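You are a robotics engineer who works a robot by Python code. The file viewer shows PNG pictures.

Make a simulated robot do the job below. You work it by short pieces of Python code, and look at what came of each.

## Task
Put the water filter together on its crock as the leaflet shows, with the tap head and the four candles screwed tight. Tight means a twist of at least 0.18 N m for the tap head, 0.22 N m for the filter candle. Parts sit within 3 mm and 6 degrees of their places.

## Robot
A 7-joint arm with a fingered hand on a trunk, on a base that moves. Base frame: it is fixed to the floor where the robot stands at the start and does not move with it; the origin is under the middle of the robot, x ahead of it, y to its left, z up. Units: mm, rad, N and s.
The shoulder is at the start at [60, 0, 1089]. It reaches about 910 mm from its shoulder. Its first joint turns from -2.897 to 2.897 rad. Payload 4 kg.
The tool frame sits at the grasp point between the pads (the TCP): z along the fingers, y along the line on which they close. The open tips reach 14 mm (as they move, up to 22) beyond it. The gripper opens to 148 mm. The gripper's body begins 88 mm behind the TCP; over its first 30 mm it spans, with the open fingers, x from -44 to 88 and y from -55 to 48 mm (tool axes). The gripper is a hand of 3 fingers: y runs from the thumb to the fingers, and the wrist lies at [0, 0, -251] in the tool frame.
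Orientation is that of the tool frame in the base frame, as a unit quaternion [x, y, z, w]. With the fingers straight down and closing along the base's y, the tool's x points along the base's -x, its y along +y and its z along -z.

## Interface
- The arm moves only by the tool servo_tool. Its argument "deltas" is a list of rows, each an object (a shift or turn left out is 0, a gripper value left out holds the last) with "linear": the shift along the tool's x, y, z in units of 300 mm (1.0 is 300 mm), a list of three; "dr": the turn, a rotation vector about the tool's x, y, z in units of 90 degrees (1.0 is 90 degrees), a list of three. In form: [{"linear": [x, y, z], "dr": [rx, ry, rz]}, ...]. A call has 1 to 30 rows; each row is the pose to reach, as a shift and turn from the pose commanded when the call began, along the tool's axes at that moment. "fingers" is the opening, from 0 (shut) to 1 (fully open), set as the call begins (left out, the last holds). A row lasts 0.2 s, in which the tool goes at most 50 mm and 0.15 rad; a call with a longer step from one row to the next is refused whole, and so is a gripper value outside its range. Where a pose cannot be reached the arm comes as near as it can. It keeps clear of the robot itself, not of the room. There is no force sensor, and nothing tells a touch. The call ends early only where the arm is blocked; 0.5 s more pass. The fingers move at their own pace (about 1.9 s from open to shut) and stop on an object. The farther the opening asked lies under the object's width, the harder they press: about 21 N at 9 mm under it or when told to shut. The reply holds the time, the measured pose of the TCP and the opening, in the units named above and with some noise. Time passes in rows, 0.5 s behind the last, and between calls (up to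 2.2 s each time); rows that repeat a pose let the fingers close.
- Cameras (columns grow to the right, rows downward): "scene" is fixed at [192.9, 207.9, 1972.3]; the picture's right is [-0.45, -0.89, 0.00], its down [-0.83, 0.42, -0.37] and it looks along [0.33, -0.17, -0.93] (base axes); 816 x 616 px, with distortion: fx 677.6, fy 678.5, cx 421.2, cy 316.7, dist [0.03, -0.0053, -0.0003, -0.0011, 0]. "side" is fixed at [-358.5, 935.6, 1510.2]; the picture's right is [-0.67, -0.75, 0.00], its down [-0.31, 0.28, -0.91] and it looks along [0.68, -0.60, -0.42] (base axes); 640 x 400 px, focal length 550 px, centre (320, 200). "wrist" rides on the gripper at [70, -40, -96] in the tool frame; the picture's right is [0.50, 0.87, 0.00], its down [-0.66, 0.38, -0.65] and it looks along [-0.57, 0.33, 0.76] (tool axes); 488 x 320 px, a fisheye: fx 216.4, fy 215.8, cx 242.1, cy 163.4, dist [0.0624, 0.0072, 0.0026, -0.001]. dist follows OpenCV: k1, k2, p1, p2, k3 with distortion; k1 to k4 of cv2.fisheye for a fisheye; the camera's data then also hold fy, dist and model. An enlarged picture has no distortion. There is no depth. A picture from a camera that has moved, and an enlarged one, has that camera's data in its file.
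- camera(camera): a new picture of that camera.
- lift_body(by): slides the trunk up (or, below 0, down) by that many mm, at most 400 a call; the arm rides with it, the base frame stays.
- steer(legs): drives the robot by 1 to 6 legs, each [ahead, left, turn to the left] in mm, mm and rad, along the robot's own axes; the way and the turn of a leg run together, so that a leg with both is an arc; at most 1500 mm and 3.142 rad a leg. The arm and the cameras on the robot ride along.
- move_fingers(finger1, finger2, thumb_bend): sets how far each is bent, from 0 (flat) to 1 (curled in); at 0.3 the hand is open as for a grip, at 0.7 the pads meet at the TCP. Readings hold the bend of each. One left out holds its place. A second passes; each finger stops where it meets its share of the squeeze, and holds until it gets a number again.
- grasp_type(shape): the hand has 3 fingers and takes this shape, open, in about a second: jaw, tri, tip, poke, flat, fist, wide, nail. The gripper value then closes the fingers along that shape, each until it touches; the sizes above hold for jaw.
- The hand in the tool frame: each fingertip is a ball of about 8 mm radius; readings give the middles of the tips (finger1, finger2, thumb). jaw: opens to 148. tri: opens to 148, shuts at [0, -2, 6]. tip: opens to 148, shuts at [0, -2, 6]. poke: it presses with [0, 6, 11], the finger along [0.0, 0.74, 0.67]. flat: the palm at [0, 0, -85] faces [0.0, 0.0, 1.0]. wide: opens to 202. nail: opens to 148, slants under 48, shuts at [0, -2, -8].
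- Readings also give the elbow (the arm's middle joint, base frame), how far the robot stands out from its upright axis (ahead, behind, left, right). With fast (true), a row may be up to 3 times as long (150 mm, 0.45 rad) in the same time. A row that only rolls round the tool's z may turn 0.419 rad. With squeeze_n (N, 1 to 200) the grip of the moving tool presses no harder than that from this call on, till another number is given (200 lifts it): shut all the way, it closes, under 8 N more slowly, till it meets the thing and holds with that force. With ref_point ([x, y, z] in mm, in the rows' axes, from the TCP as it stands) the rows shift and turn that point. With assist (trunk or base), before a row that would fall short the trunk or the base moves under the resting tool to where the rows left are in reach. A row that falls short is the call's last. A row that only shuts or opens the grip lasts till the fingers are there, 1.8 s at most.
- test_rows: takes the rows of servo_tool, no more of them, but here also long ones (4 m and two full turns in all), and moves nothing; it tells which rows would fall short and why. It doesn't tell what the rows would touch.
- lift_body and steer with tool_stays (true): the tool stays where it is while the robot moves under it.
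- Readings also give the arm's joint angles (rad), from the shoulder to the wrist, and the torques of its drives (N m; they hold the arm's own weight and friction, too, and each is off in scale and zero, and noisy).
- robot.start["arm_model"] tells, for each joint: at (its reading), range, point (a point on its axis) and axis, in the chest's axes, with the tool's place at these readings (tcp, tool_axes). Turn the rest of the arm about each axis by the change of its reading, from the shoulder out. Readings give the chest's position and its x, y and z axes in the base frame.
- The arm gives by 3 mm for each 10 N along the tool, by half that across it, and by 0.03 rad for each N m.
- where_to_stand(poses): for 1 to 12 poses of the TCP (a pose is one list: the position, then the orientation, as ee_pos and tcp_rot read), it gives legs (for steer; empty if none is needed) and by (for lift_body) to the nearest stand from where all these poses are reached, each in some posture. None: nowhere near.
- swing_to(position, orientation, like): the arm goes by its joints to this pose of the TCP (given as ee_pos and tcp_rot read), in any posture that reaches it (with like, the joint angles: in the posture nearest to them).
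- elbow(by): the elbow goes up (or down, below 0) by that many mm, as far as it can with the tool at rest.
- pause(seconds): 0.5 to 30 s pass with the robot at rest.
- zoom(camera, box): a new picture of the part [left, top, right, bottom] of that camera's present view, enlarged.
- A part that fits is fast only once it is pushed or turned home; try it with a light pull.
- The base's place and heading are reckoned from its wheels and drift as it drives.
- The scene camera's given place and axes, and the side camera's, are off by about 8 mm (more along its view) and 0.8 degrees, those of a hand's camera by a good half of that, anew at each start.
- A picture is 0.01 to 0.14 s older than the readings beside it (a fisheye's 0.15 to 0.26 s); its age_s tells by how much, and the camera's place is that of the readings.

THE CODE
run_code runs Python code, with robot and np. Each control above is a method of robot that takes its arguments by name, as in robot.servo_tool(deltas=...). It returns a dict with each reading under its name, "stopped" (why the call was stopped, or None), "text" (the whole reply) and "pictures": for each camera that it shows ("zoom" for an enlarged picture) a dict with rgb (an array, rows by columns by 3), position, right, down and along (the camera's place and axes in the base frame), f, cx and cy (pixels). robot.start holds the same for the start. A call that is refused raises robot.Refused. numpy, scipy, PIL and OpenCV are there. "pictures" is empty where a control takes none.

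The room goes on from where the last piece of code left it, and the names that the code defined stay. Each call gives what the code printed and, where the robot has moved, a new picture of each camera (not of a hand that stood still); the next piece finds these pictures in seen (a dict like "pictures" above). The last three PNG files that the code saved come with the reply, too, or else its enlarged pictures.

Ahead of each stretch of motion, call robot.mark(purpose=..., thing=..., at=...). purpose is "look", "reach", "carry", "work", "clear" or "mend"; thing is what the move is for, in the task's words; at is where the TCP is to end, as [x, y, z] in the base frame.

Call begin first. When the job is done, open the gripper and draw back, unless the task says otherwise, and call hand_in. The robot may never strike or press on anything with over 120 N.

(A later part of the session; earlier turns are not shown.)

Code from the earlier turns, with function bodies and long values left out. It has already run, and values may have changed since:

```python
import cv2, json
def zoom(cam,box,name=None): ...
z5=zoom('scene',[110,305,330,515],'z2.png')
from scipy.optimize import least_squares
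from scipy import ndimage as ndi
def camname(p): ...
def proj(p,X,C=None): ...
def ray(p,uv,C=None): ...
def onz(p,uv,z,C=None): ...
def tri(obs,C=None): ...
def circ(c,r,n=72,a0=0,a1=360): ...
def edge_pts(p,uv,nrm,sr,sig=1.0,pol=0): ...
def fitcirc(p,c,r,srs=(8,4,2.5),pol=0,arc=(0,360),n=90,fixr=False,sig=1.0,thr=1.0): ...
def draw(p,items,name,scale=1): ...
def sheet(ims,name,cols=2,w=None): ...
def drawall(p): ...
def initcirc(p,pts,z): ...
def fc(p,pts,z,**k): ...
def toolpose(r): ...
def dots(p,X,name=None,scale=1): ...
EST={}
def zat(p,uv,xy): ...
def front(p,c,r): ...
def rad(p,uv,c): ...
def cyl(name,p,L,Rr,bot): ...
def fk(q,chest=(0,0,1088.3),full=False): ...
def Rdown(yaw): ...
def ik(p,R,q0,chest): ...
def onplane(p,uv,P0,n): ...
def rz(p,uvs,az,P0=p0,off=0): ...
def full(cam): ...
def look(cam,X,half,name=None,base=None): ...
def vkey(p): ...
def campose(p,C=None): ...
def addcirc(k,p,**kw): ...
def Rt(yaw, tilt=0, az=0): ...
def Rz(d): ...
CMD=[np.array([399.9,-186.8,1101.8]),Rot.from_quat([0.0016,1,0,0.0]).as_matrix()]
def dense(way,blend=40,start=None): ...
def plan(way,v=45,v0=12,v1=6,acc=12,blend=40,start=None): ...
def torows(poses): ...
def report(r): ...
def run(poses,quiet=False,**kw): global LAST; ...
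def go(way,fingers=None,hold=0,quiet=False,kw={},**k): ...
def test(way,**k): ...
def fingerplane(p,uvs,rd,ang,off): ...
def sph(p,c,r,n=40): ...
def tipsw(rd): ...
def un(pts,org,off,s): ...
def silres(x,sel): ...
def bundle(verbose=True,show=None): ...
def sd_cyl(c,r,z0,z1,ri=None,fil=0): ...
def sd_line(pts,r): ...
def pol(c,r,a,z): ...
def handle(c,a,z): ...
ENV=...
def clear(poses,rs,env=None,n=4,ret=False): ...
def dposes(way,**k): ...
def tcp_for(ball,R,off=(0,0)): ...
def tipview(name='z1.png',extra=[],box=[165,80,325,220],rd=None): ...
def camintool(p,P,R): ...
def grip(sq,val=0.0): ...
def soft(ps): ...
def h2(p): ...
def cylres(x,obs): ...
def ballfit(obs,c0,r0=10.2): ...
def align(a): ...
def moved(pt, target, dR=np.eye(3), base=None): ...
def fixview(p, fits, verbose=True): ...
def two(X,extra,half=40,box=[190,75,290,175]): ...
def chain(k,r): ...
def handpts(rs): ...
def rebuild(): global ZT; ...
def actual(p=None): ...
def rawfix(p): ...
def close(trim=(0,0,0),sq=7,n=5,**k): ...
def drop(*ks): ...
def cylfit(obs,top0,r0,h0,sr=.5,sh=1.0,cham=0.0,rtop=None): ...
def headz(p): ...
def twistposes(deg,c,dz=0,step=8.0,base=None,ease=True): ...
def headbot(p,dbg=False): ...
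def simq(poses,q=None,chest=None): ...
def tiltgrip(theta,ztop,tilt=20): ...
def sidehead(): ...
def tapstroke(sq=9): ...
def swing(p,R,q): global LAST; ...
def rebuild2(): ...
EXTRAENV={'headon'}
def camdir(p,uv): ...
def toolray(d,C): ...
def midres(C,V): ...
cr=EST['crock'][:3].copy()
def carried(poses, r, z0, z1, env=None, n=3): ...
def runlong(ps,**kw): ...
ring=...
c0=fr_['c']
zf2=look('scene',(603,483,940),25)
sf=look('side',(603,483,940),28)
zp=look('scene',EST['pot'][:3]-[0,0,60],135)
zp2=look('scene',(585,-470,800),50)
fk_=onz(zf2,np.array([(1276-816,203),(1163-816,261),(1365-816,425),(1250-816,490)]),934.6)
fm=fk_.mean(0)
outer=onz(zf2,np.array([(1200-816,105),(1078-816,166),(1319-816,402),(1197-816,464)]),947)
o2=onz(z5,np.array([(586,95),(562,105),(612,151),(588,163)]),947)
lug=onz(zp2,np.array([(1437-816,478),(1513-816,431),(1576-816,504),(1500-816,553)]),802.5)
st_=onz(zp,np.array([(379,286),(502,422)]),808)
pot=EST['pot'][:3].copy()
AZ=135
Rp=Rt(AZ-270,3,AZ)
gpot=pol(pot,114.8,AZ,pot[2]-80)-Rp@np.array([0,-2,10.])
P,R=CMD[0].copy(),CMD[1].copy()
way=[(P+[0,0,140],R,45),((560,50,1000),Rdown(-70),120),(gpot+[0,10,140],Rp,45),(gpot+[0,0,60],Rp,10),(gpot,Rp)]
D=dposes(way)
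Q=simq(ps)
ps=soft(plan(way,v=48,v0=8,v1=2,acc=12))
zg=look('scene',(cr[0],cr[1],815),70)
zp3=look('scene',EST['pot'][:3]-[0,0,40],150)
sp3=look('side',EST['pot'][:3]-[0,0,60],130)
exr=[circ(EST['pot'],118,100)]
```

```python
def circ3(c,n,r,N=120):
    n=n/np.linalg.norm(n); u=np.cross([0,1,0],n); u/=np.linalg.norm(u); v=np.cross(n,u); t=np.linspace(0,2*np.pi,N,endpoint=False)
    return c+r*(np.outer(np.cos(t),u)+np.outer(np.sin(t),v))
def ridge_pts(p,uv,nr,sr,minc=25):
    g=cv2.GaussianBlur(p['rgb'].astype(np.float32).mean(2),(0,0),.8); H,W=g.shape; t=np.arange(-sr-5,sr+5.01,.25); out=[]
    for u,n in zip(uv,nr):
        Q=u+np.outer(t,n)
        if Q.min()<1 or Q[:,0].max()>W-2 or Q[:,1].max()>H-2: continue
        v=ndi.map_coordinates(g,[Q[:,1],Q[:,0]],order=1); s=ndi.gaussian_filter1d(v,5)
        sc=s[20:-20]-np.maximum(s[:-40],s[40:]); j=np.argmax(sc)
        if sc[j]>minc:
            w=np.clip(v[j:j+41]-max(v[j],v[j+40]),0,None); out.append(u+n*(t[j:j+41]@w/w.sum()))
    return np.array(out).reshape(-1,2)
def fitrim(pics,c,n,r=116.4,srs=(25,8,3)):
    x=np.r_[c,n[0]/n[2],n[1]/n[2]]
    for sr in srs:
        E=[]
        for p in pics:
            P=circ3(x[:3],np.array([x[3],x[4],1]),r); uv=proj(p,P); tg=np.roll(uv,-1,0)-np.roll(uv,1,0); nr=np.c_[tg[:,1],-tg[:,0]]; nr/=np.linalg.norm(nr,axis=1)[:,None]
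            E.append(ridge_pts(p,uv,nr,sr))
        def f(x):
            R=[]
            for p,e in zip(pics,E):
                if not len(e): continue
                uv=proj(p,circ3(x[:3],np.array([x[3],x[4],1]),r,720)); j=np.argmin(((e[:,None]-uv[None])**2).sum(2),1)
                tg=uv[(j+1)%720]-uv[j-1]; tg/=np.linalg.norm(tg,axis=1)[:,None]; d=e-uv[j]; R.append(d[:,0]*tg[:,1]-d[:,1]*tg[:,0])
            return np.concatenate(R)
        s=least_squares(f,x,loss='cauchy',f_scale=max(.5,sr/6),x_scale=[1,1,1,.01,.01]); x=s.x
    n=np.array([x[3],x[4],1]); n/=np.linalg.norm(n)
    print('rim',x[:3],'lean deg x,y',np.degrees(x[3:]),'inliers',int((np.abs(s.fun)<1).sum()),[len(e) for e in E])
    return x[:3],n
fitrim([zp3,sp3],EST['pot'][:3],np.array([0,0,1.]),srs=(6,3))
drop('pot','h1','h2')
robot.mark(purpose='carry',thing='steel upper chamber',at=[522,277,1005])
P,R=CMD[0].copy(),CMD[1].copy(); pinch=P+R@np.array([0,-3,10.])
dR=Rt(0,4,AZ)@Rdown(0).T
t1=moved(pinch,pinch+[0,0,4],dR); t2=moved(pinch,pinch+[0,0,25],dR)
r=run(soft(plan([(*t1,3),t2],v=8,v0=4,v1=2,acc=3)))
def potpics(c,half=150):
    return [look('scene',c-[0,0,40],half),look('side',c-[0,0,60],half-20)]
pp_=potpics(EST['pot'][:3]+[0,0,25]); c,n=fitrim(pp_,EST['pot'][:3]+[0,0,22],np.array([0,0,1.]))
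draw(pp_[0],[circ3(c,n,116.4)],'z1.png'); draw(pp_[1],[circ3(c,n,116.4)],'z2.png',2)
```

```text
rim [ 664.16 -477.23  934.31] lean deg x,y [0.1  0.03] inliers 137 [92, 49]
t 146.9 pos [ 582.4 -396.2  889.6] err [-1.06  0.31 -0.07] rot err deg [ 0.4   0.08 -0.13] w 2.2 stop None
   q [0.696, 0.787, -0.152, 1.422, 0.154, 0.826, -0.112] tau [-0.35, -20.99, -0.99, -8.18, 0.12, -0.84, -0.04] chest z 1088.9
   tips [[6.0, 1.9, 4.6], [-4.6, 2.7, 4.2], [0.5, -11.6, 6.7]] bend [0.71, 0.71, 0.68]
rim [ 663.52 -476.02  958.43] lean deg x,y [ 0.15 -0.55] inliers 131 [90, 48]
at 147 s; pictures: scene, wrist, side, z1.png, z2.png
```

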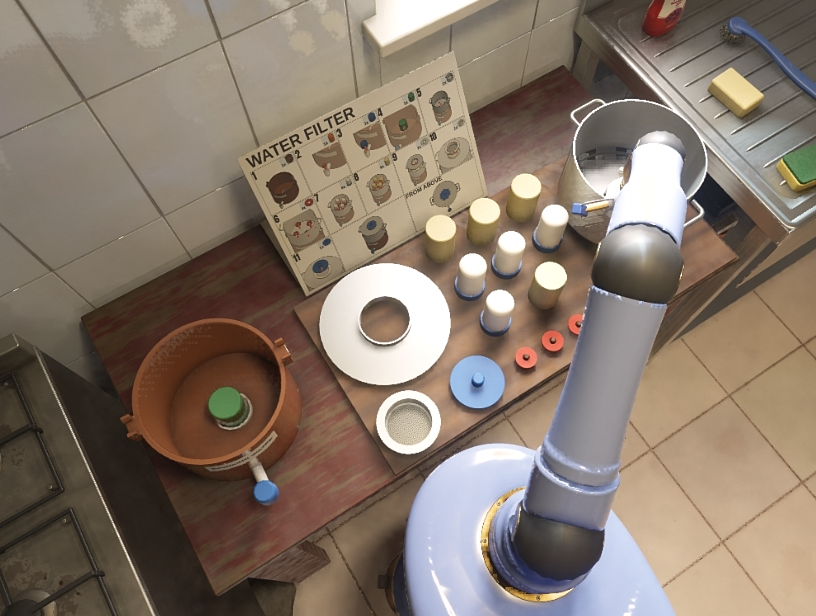

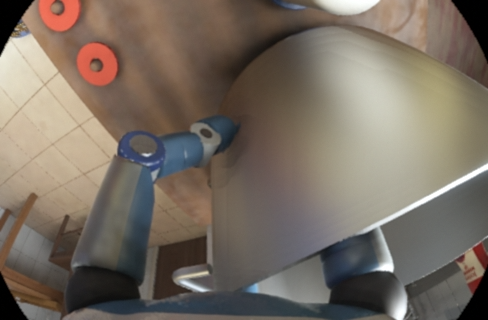

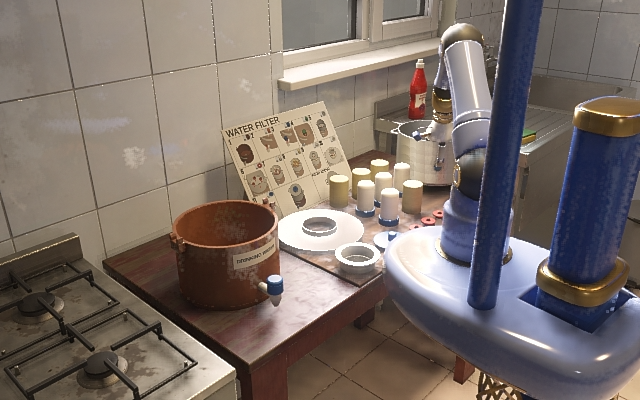

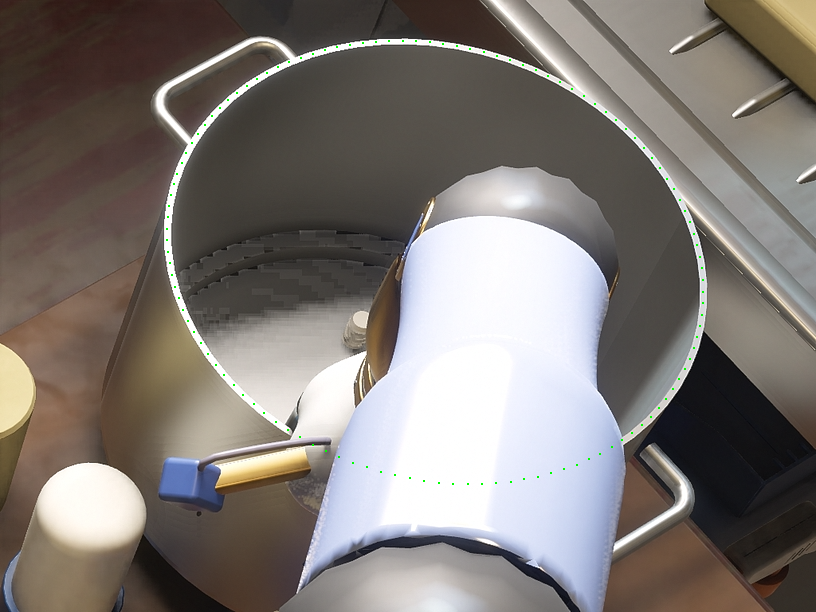

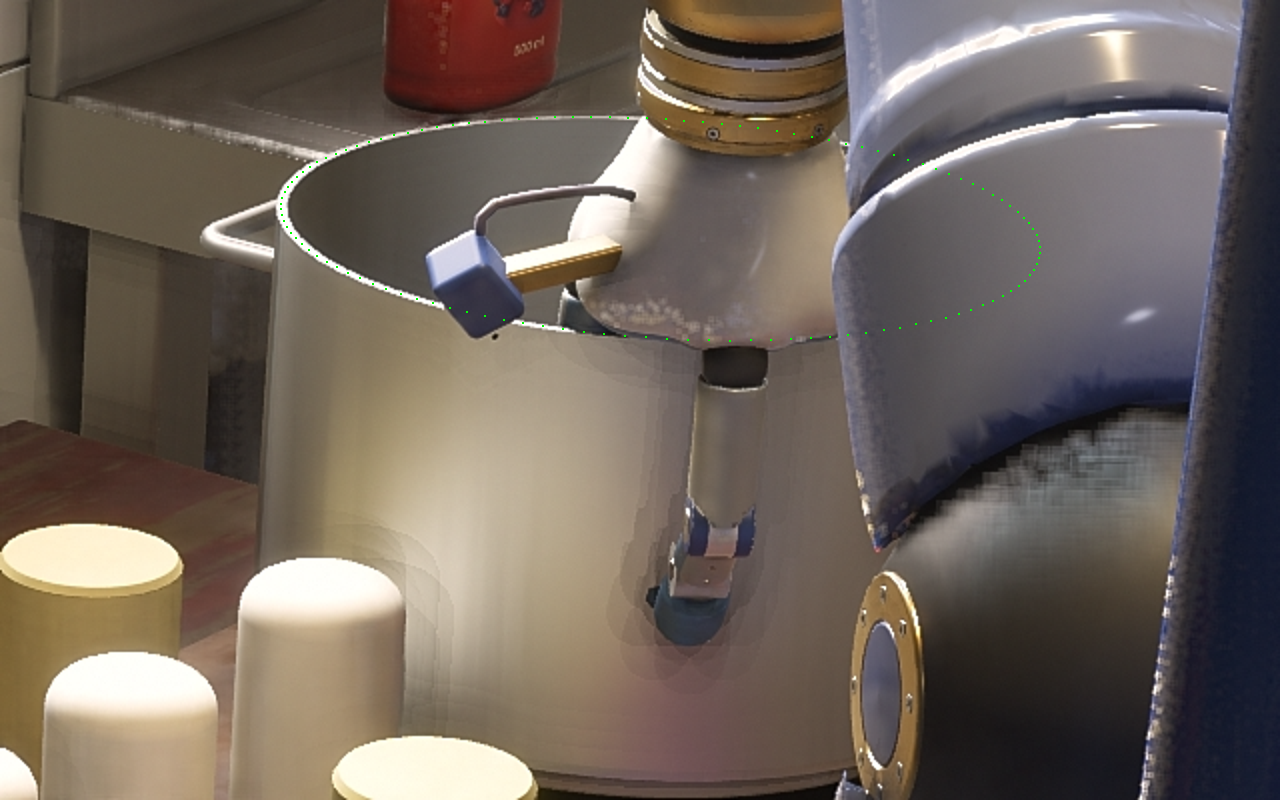

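```python
A0=align(n); cc=np.array([608.1,355.6,934.5])
ENV['forks']=lambda X:np.minimum(sd_cyl((603,482),20,915,947.5)(X),sd_cyl((612,230),20,915,947.5)(X)); EXTRAENV.add('forks')
ENV['leaflet']=lambda X:np.maximum(((782+(X[...,2]-777)*.565-.09*(X[...,1]+50))-X[...,0])*.87,X[...,2]-1050); EXTRAENV.add('leaflet')
def potway(pos,ang,b=40): return (*moved(c,pos,Rz(ang)@A0),b)
way=[potway((663.5,-476,1085),0,45),potway((668,-330,1118),15,80),potway((650,60,1122),58,120),potway((cc[0],cc[1],1122),86.9,20),potway((cc[0],cc[1],1100),86.9)]
D=dposes(way); Rrel=CMD[1].T; crel=Rrel@(c-CMD[0])
pts=np.vstack([circ(c+[0,0,-z],118,36) for z in (0,70,139)]+[circ(c+[0,0,-149.3],108,36),circ(c+[0,0,-149.3],50,12)]+[pol(c,156,a_,c[2]-30)[None] for a_ in (173,185,198,353,5,18)])
pts=(pts-CMD[0])@CMD[1]
X=np.array([p+pts@R.T for p,R in D]); print(sorted((round(float(f(X).min()),1),k) for k,f in ENV.items())[:6]); clear(D,10)
ps=soft(plan(way,v=42,v0=8,v1=2,acc=9)); print(len(ps)); Q=simq(ps); print(Q[-1])
if len(ps)<=30 and Q[:,7].max()<1:
    r=run(ps)
    pp_=potpics(cc+[0,0,166],165); c,n=fitrim(pp_,cc+[0,0,166],np.array([0,0,1.]))
    draw(pp_[0],[circ3(c,n,116.4)],'z1.png'); draw(pp_[1],[circ3(c,n,116.4)],'z2.png',2)
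```

```text
[(2.9, 'forks'), (15.6, 'crock'), (20.5, 'c3'), (23.9, 'tray'), (42.0, 'sl3'), (54.6, 'leaflet')]
[(55.7, 'c3', 'f0d', 0), (74.0, 'crock', 'f2d', 60), (82.6, 'tray', 'f2d', 0), (88.8, 'forks', 'f1d', 60)]
25
q min [-0.19 -0.02 -0.18  1.35 -0.15  0.84 -0.22] 
q max [0.69 0.77 0.53 2.1  0.15 1.06 0.06 0.  ] 
max step [0.06 0.1  0.06 0.12 0.03 0.08 0.04]
[-0.19  0.24  0.53  1.89 -0.15  0.92  0.06  0.  ]
t 152.5 pos [ 526.5  279.7 1031.5] err [ 1.45 -0.4   1.22] rot err deg [-0.14  0.17  0.09] w 2.5 stop None
   q [-0.216, 0.234, 0.508, 1.885, -0.145, 0.929, 0.049] tau [0.28, -12.44, 1.56, -8.11, -0.1, -0.93, 0.02] chest z 1088.9
   tips [[5.3, 1.0, 4.9], [-4.4, 0.9, 5.3], [0.5, -11.6, 6.7]] bend [0.71, 0.71, 0.68]
rim [ 608.77  357.17 1098.6 ] lean deg x,y [0.29 0.44] inliers 88 [42, 48]
at 152 s; pictures: scene, wrist, side, z1.png, z2.png
```

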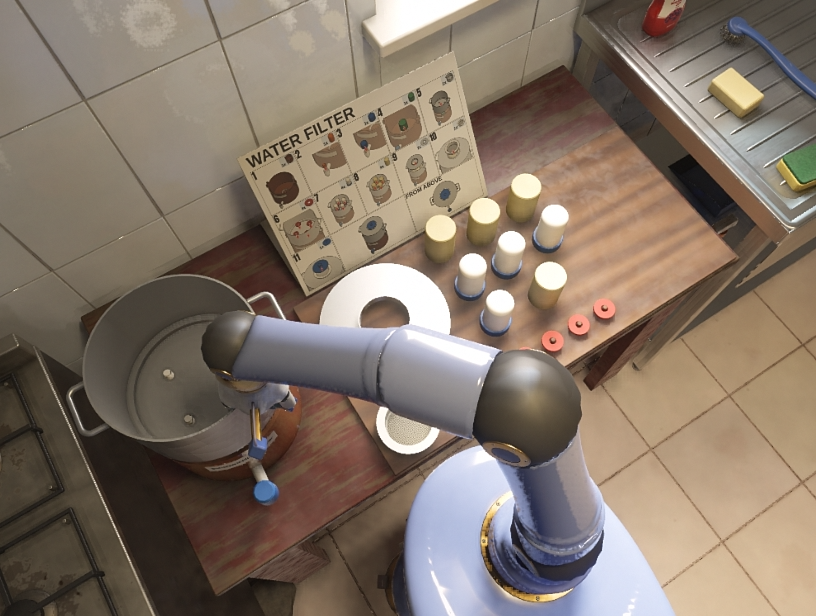

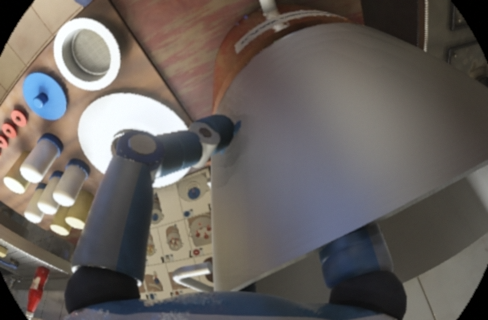

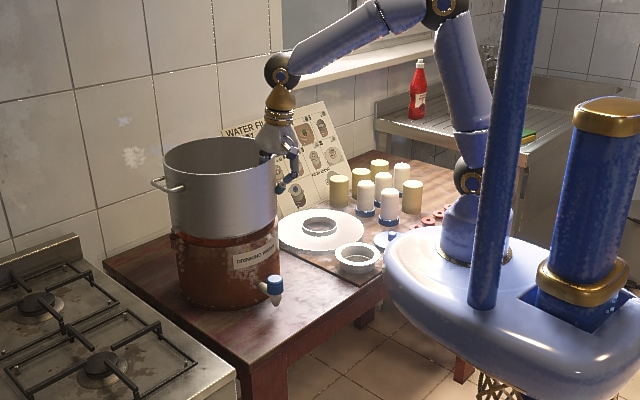

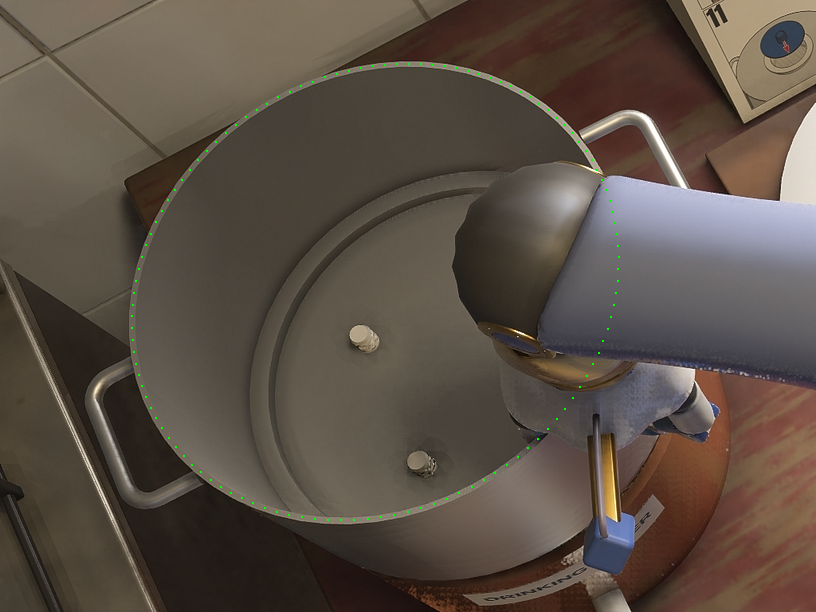

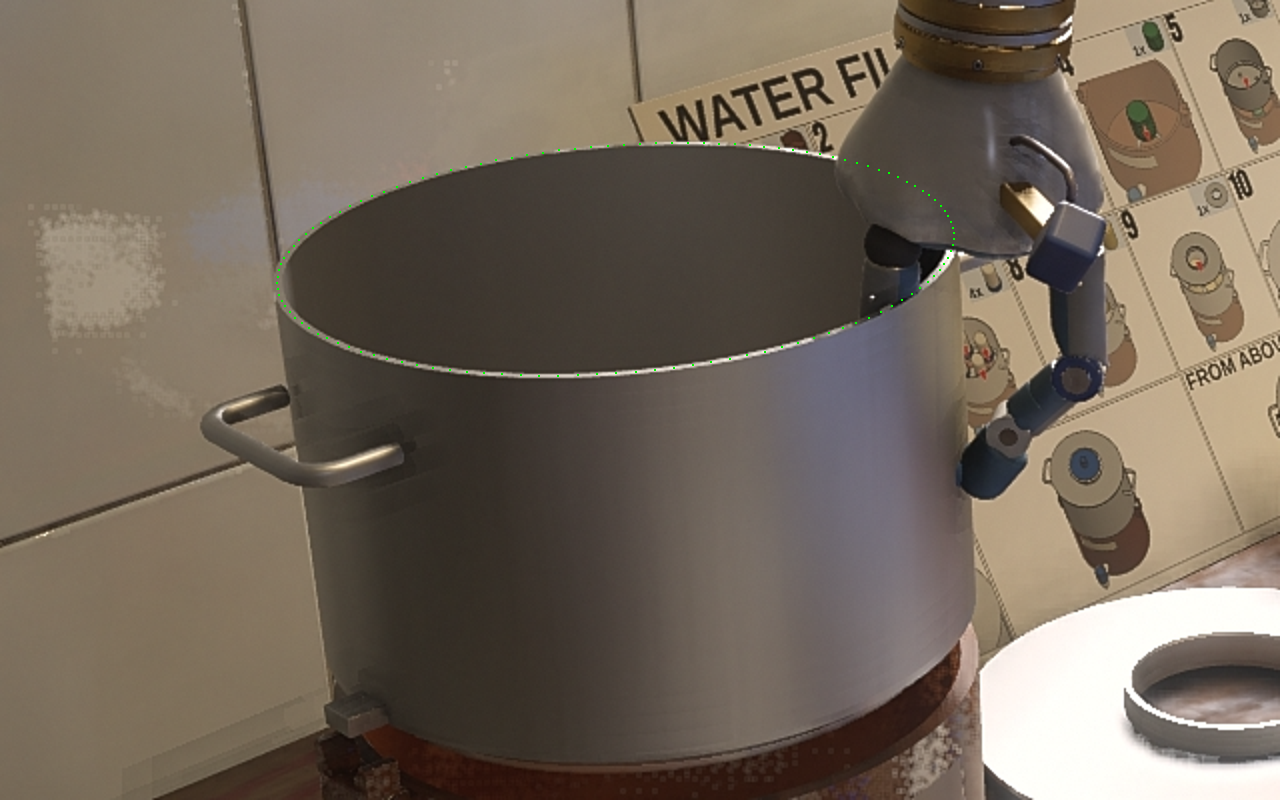

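```python
sl=look('side',(603,482,950),35); 
lz=c[2]-132.0
def lugbox(cen,ang,z0,z1):
    u=pol((0,0),1,ang,0); v=pol((0,0),1,ang+90,0); C=np.array([cen[0],cen[1],0])
    return np.array([C+u*r_+v*t+[0,0,z] for z in (z0,z1) for r_ in (118.5,133) for t in np.linspace(-7.5,7.5,7)])
draw(sl,[lugbox(c-n*135,92.3,lz-6,lz),(lugbox(EST['crock'],92.3,934.6,934.6),(0,255,255))],'z1.png',2)
st_=onz(pp_[0],np.array([(360,335),(418,461)]),c[2]-126); print([(np.hypot(*(s_-(c-n*126))[:2]).round(1),np.degrees(np.arctan2(*(s_-(c-n*126))[1::-1])).round(1)) for s_ in st_], np.degrees(np.arctan2(*(st_[0]-st_[1])[1::-1])))
hb=onz(pp_[0],np.array([(96,410),(122,478),(648,128),(678,183)]),c[2]-30); print(np.degrees(np.arctan2(*(hb[0]-hb[1])[1::-1])),np.degrees(np.arctan2(*(hb[2]-hb[3])[1::-1])))
```

```text
[(np.float64(55.3), np.float64(49.9)), (np.float64(59.0), np.float64(140.4))] 3.3233500044134434
2.6376419400400946 3.3700940413003844
at 152 s; pictures: z1.png
```

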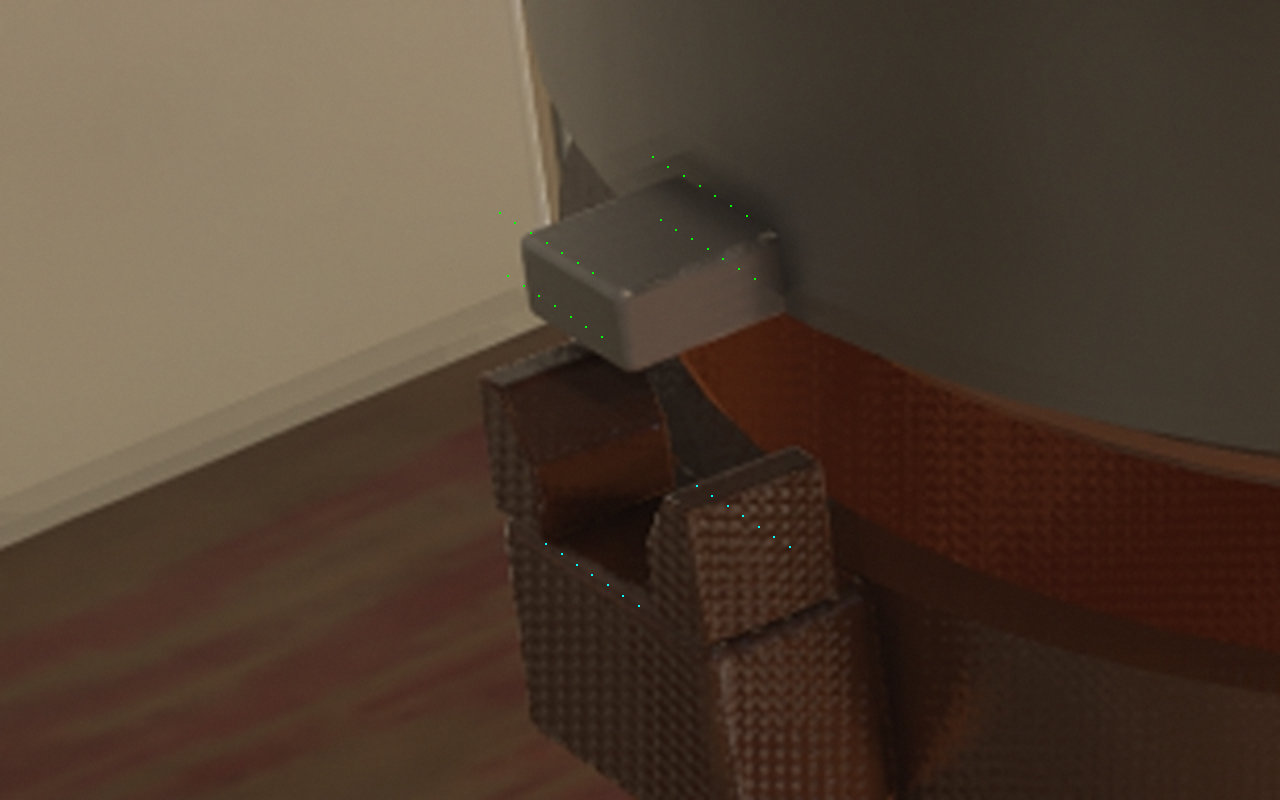

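```python
A0=Rz(-1.1)@align(n); cb=c-n*145; tgt=np.array([608.4,355.7])
t1=moved(cb,[*tgt,946],A0); t2=moved(cb,[*tgt,1073.0-145],A0)
r=run(soft(plan([(*t1,2),t2],v=6,v0=3,v1=1.5,acc=2)))
pp_=potpics(cc+[0,0,140],165); c2,n2=fitrim(pp_,cc+[0,0,140],np.array([0,0,1.]),srs=(12,5,3))
sl=look('side',(603,482,945),35); draw(sl,[],'z1.png',2); draw(pp_[1],[circ3(c2,n2,116.4)],'z2.png',2)
```

```text
t 154.1 pos [ 523.8  279.9 1005.9] err [ 0.23 -0.88  2.23] rot err deg [-0.16 -0.05  0.42] w 2.5 stop None
   q [-0.229, 0.257, 0.496, 1.944, -0.168, 0.84, 0.087] tau [0.29, -10.48, 1.48, -6.55, 0.16, -0.73, 0.02] chest z 1089.0
   tips [[5.3, 1.0, 4.9], [-4.4, 0.9, 5.3], [0.5, -11.6, 6.7]] bend [0.71, 0.71, 0.68]
rim [ 607.24  354.59 1075.07] lean deg x,y [-0.12 -0.26] inliers 105 [54, 53]
at 154 s; pictures: scene, wrist, side, z1.png, z2.png
```

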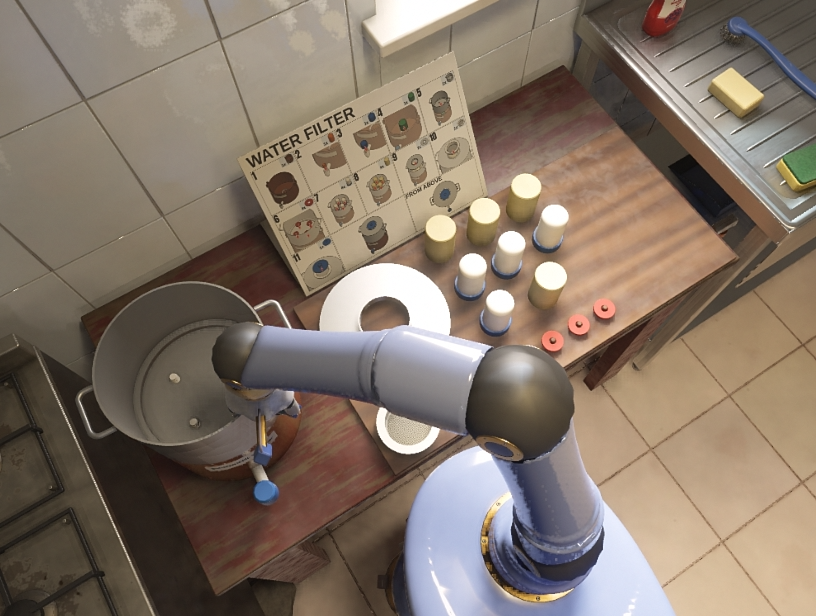

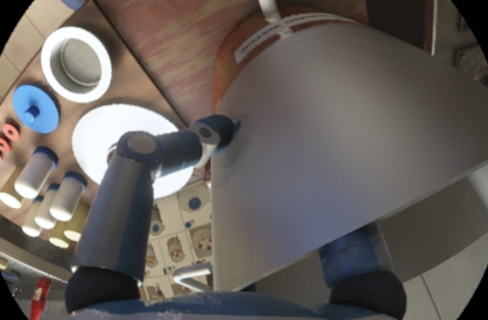

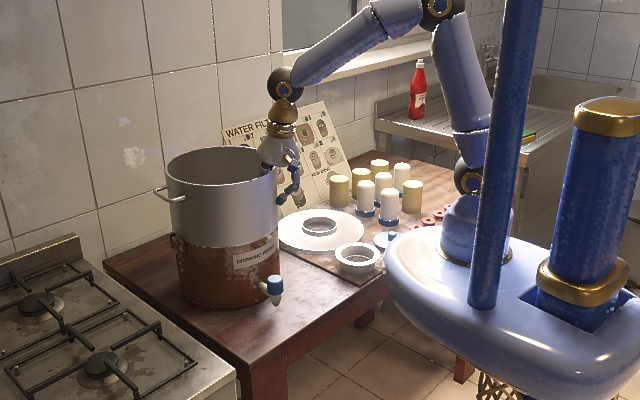

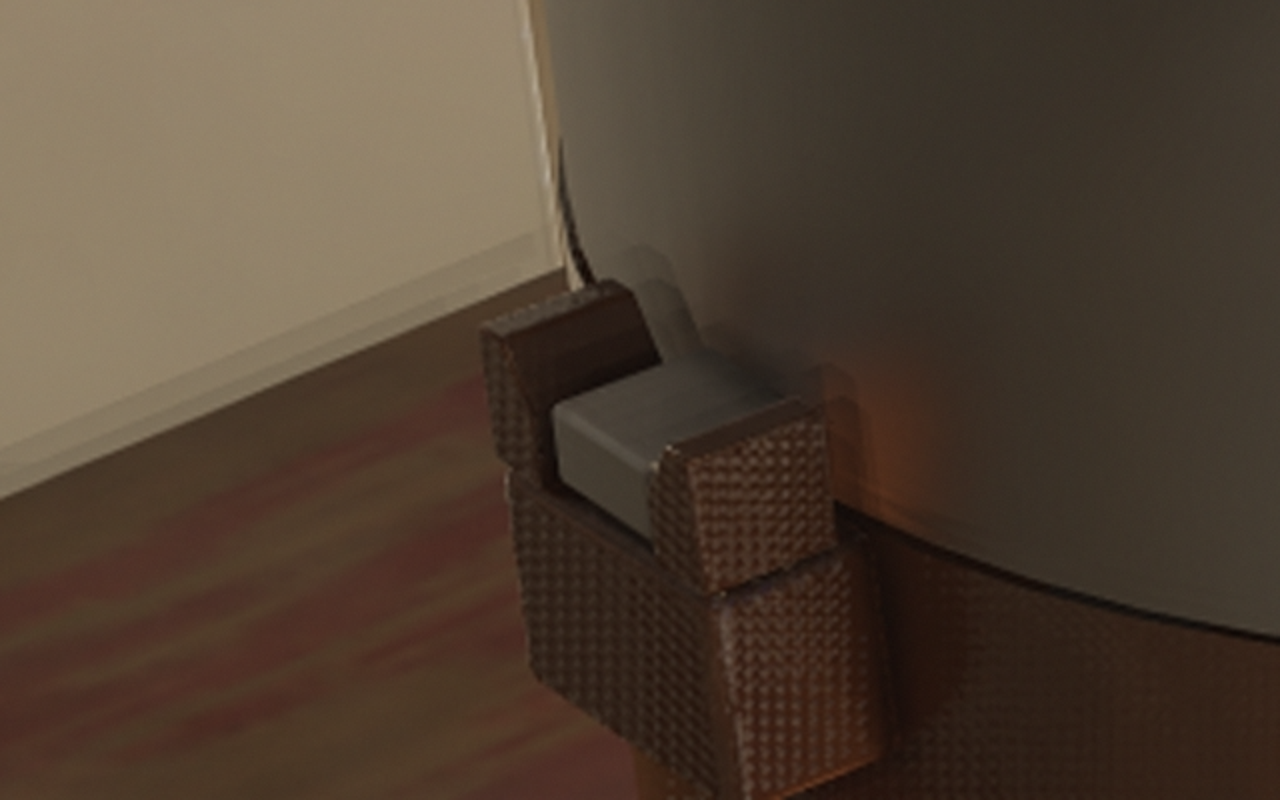

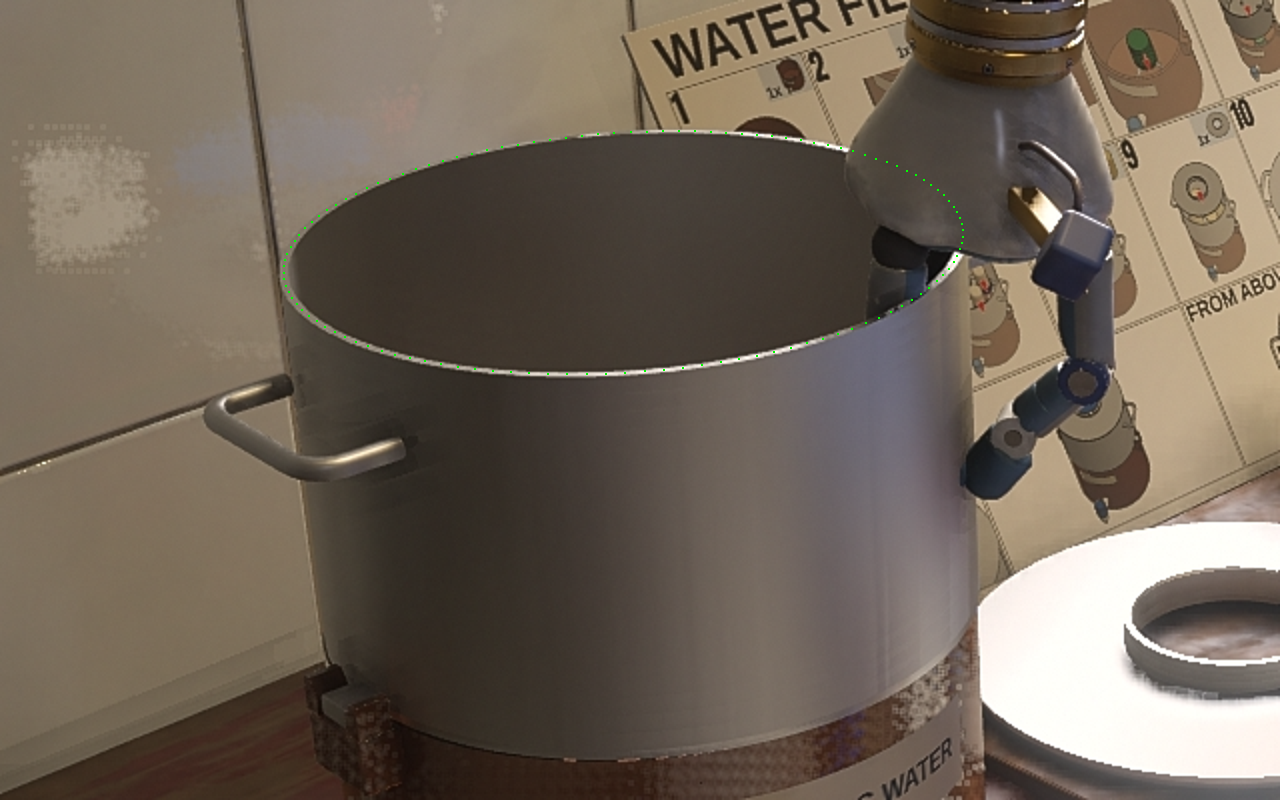

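```python
PC=np.array([607.9,355.2,1074.5])
ENV['pot2']=sd_cyl(PC,118,934,PC[2],114.8); ENV['ha']=handle(PC,92.3,PC[2]-30); ENV['hb']=handle(PC,272.3,PC[2]-30); EXTRAENV|={'pot2','ha','hb'}
def handle(c,a,z):
    u=pol((0,0),1,a,0); n=pol((0,0),1,a+90,0); c=np.array([c[0],c[1],z])
    return sd_line([c+117*u+33*n,c+148*u+33*n,c+148*u-33*n,c+117*u-33*n],4.5)
ENV['ha']=handle(PC,92.3,PC[2]-30); ENV['hb']=handle(PC,272.3,PC[2]-30)
P,R=CMD[0].copy(),CMD[1].copy(); pinch=P+R@np.array([0,-3,10.])
az2=AZ+85.8; dR=Rt(0,-5,az2)@Rdown(0).T
t1=moved(pinch,pinch+pol((0,0),-1.5,az2,0),dR)
robot.mark(purpose='clear',thing='steel upper chamber',at=[524,280,1112])
r=run(plan([t1],v=10,v0=6,v1=6,acc=4),fingers=52/148,quiet=True)
Rw=Rdown(-84.5)
def wgrasp(k): return np.array([EST[k][0],EST[k][1],EST[k][2]-0.9+10.5])
gw=wgrasp('w1')
way=[(t1[0]+[0,0,118],t1[1],18),((490,120,1095),Rdown(-60),70),(gw+[-5,10,120],Rw,70),(gw,Rw)]
D=dposes(way); clear(D,34,n=5)
ps=soft(plan(way,v=48,v0=8,v1=2,acc=11)); print(len(ps)); Q=simq(ps); print(Q[-1])
```

```text
[(0.7, 'tray', 'f0d', 60), (2.5, 'w2', 'f1d', 60), (6.0, 'pot2', 'f1p', 0), (6.2, 'w1', 'f2d', 60), (7.2, 'cap', 'f0d', 60)]
20
q min [-0.25 -0.1  -0.09  1.64 -0.18  0.27 -0.71] 
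q max [0.5  0.54 0.5  2.34 0.08 1.28 0.1  0.  ] 
max step [0.07 0.11 0.07 0.13 0.06 0.12 0.08]
[ 0.5   0.54 -0.04  2.33  0.08  0.27 -0.71  0.  ]
at 155 s; pictures: scene, wrist, side
```

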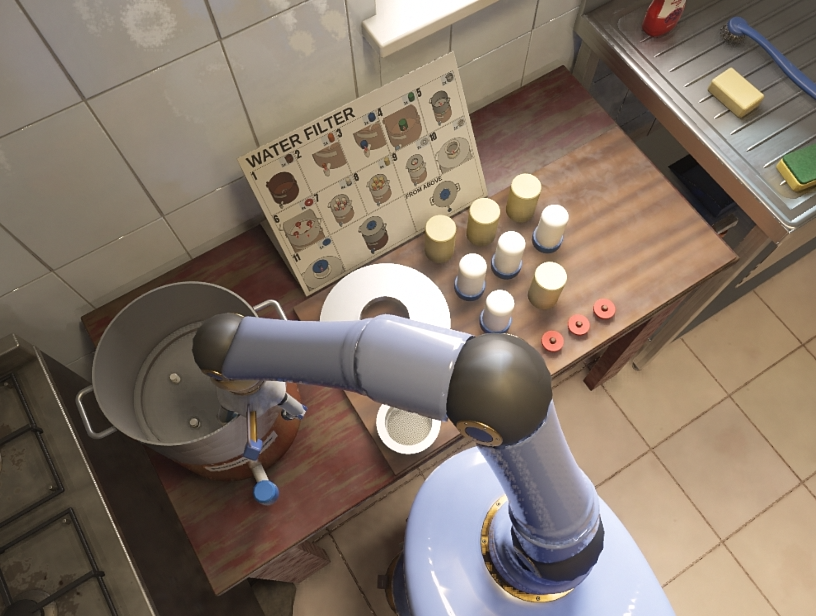

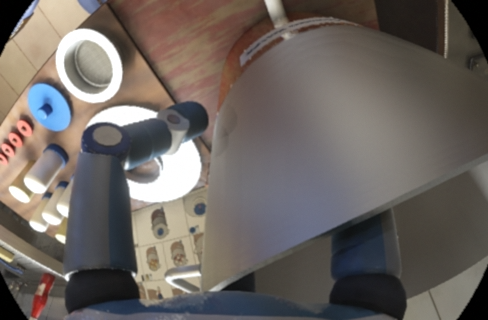

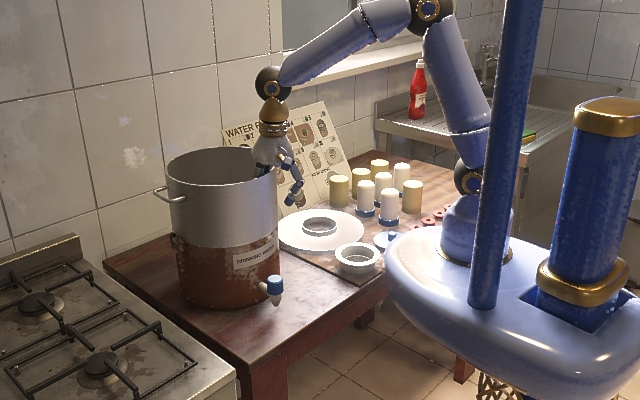

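```python
def bestyaw(g,rr,yaws,skip=(),rise=(0,20,45,80)):
    env={k:v for k,v in ENV.items() if k not in skip}; out=[]
    for y in yaws:
        o=clear([(g+[0,0,z],Rdown(y)) for z in rise],rr,env=env,ret=True); out.append((o[0][0],y,o[0][1],o[0][2]))
    out.sort(reverse=True); print(out[:3]); return out[0][1]
y=bestyaw(gw,33,range(-110,-40,3),skip=('tray','w1')); Rw=Rdown(y)
way=[(t1[0]+[0,0,118],t1[1],18),((490,120,1095),Rdown(-60),70),(gw+[-5,10,120],Rw,70),(gw,Rw)]
clear(dposes(way),34,n=5)
robot.mark(purpose='reach',thing='red washer 1',at=gw.round().tolist())
r=run(soft(plan(way,v=48,v0=8,v1=1.5,acc=10)))
def intool(p,fit,P=None,R=None):
    # a fitted point in the hand's own frame
    P,R=actual(p); return R.T@(fit-rawfix(p)-P)
def washerview(k):
    p=zoom('wrist',[180,70,300,190]); f=fitcirc(p,EST[k][:3],19.9,srs=(24,10,4,2.5),thr=2)
    # its height from its known radius
    o,_=campose(p); c=o+(f['c']-o)*19.93/f['r']; t=intool(p,c)
    print('washer in tool',t,'frac',round(f['frac'],2)); draw(p,[f],'z1.png',2); return t
tw=washerview('w1')
zs=look('scene',PC-[0,0,130],125,'z2.png')
```

```text
[(5.8, -41, 'cap', 'f0d'), (5.6, -80, 'w2', 'f1d'), (5.2, -77, 'cap', 'f0d')]
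[(0.7, 'tray', 'f0d', 60), (5.2, 'cap', 'f0d', 60), (6.0, 'pot2', 'f1p', 0), (6.1, 'c4', 'f1p', 58), (6.2, 'w1', 'f2d', 60)]
t 159.9 pos [ 459.8 -153.5  808.6] err [-1.09  0.07  2.2 ] rot err deg [ 0.17 -0.19  0.04] w 51.9 stop None
   q [0.525, 0.534, -0.019, 2.332, 0.047, 0.276, -1.445] tau [0.57, -10.66, 0.09, -2.92, -0.06, -0.04, -0.04] chest z 1089.3
   tips [[30.2, 17.9, 6.0], [-28.5, 16.5, 5.5], [0.2, -34.5, 6.0]] bend [0.56, 0.56, 0.56]
washer in tool [-0.27 -0.03 10.75] frac 1.0
at 160 s; pictures: scene, wrist, side, z1.png, z2.png
```

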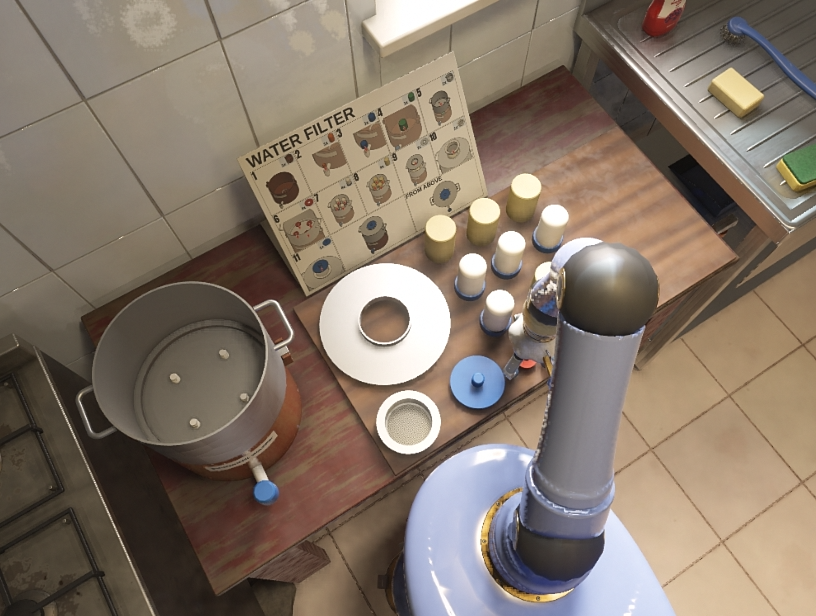

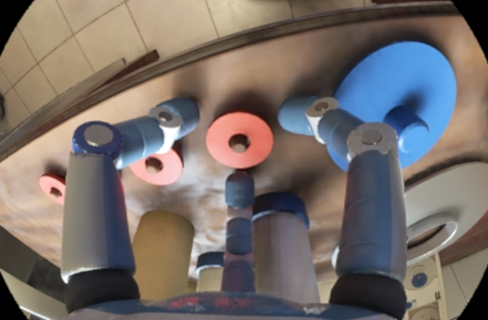

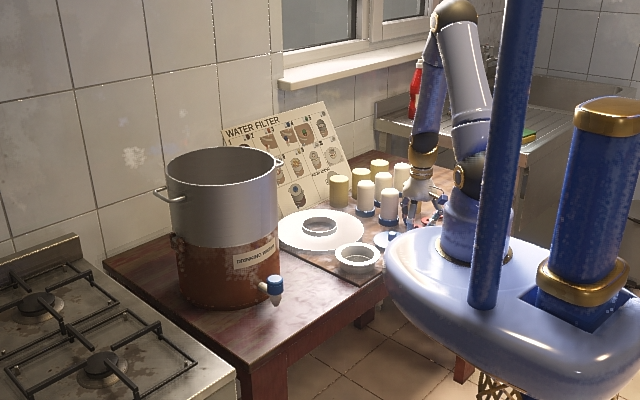

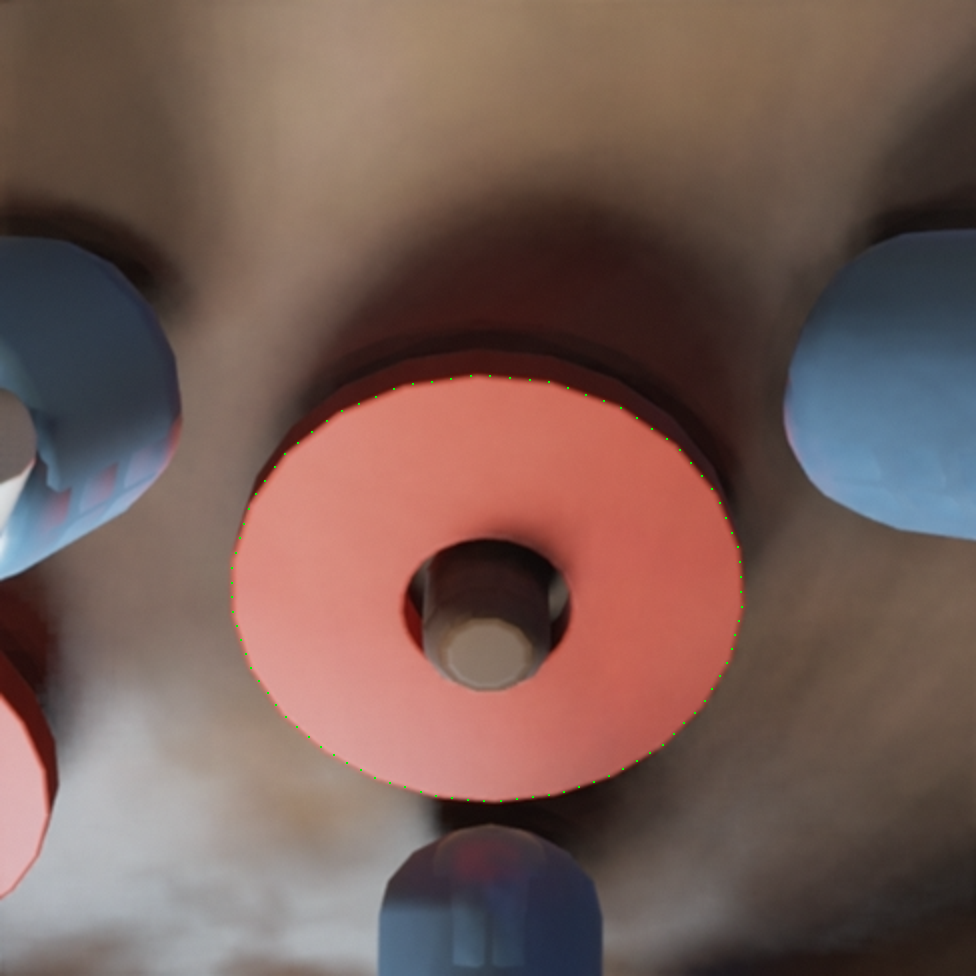

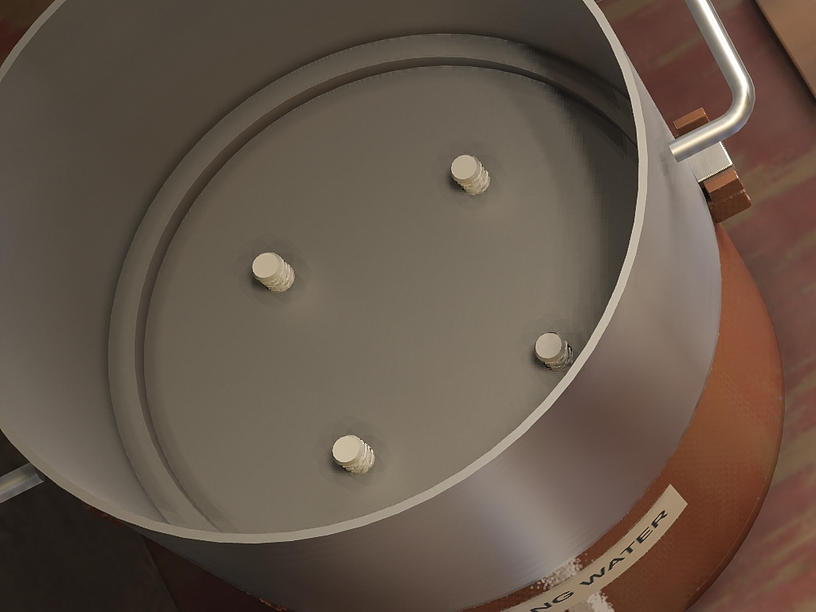

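```python
pp_=potpics(cc+[0,0,140],165); c2,n2=fitrim(pp_,cc+[0,0,140],np.array([0,0,1.]),srs=(6,3))
SU=np.array([(464,167),(266,265),(346,448),(549,345)],float)
ms=[]
for uv in SU:
    f=fitcirc(zs,onz(zs,uv,950),5,srs=(3,2),n=40,pol=-1); ms.append(proj(zs,f['c'])); print(f['r'],f['frac'],end='; ')
ms=np.array(ms)
for z in (944,947,950,953): X=onz(zs,ms,z); print(z,X.mean(0)-c2,np.hypot(*(X-X.mean(0))[:,:2].T))
base=np.array([(476,182),(279,278),(360,461)],float)
print('stud base z',[zat(zs,b,onz(zs,m,950)) for b,m in zip(base,ms)])
for uv in [(144,360),(445,66),(220,170)]: print([round(np.hypot(*(onz(zs,uv,z)-c2)[:2]),1) for z in (926,928,930,932)])
r=close((0,0,-1.0),7.5,4)
tw=washerview('w1')
```

```text
rim [ 607.84  355.05 1074.42] lean deg x,y [0.16 0.02] inliers 163 [82, 82]
4.928567182088088 1.0; 4.936482287304898 0.925; 4.940548382803226 0.875; 4.895019626557079 1.0; 944 [   0.36    0.33 -130.42] [58.07 58.07 58.04 58.08]
947 [  -0.86   -0.13 -127.42] [57.9  57.9  57.87 57.91]
950 [  -2.09   -0.59 -124.42] [57.73 57.72 57.7  57.74]
953 [  -3.31   -1.04 -121.42] [57.56 57.55 57.53 57.57]
stud base z [np.float64(931.625745595582), np.float64(933.2802958236946), np.float64(931.3123578520967)]
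[np.float64(105.6), np.float64(104.9), np.float64(104.2), np.float64(103.5)]
[np.float64(105.2), np.float64(104.4), np.float64(103.6), np.float64(102.8)]
[np.float64(105.5), np.float64(104.5), np.float64(103.4), np.float64(102.4)]
t 161.7 pos [ 460.4 -154.5  807.2] err [-0.49 -0.93  1.8 ] rot err deg [ 0.17 -0.19  0.04] w 35.5 stop None
   q [0.525, 0.539, -0.017, 2.33, 0.047, 0.271, -1.445] tau [0.11, -11.21, 0.05, -2.59, -0.03, 0.03, -0.01] chest z 1089.3
   tips [[20.5, 10.7, 4.5], [-22.1, 11.9, 4.8], [-0.2, -23.9, 5.6]] bend [0.62, 0.61, 0.61]
washer in tool [-1.64  1.02  9.15] frac 1.0
at 162 s; pictures: scene, wrist, side, z1.png
```

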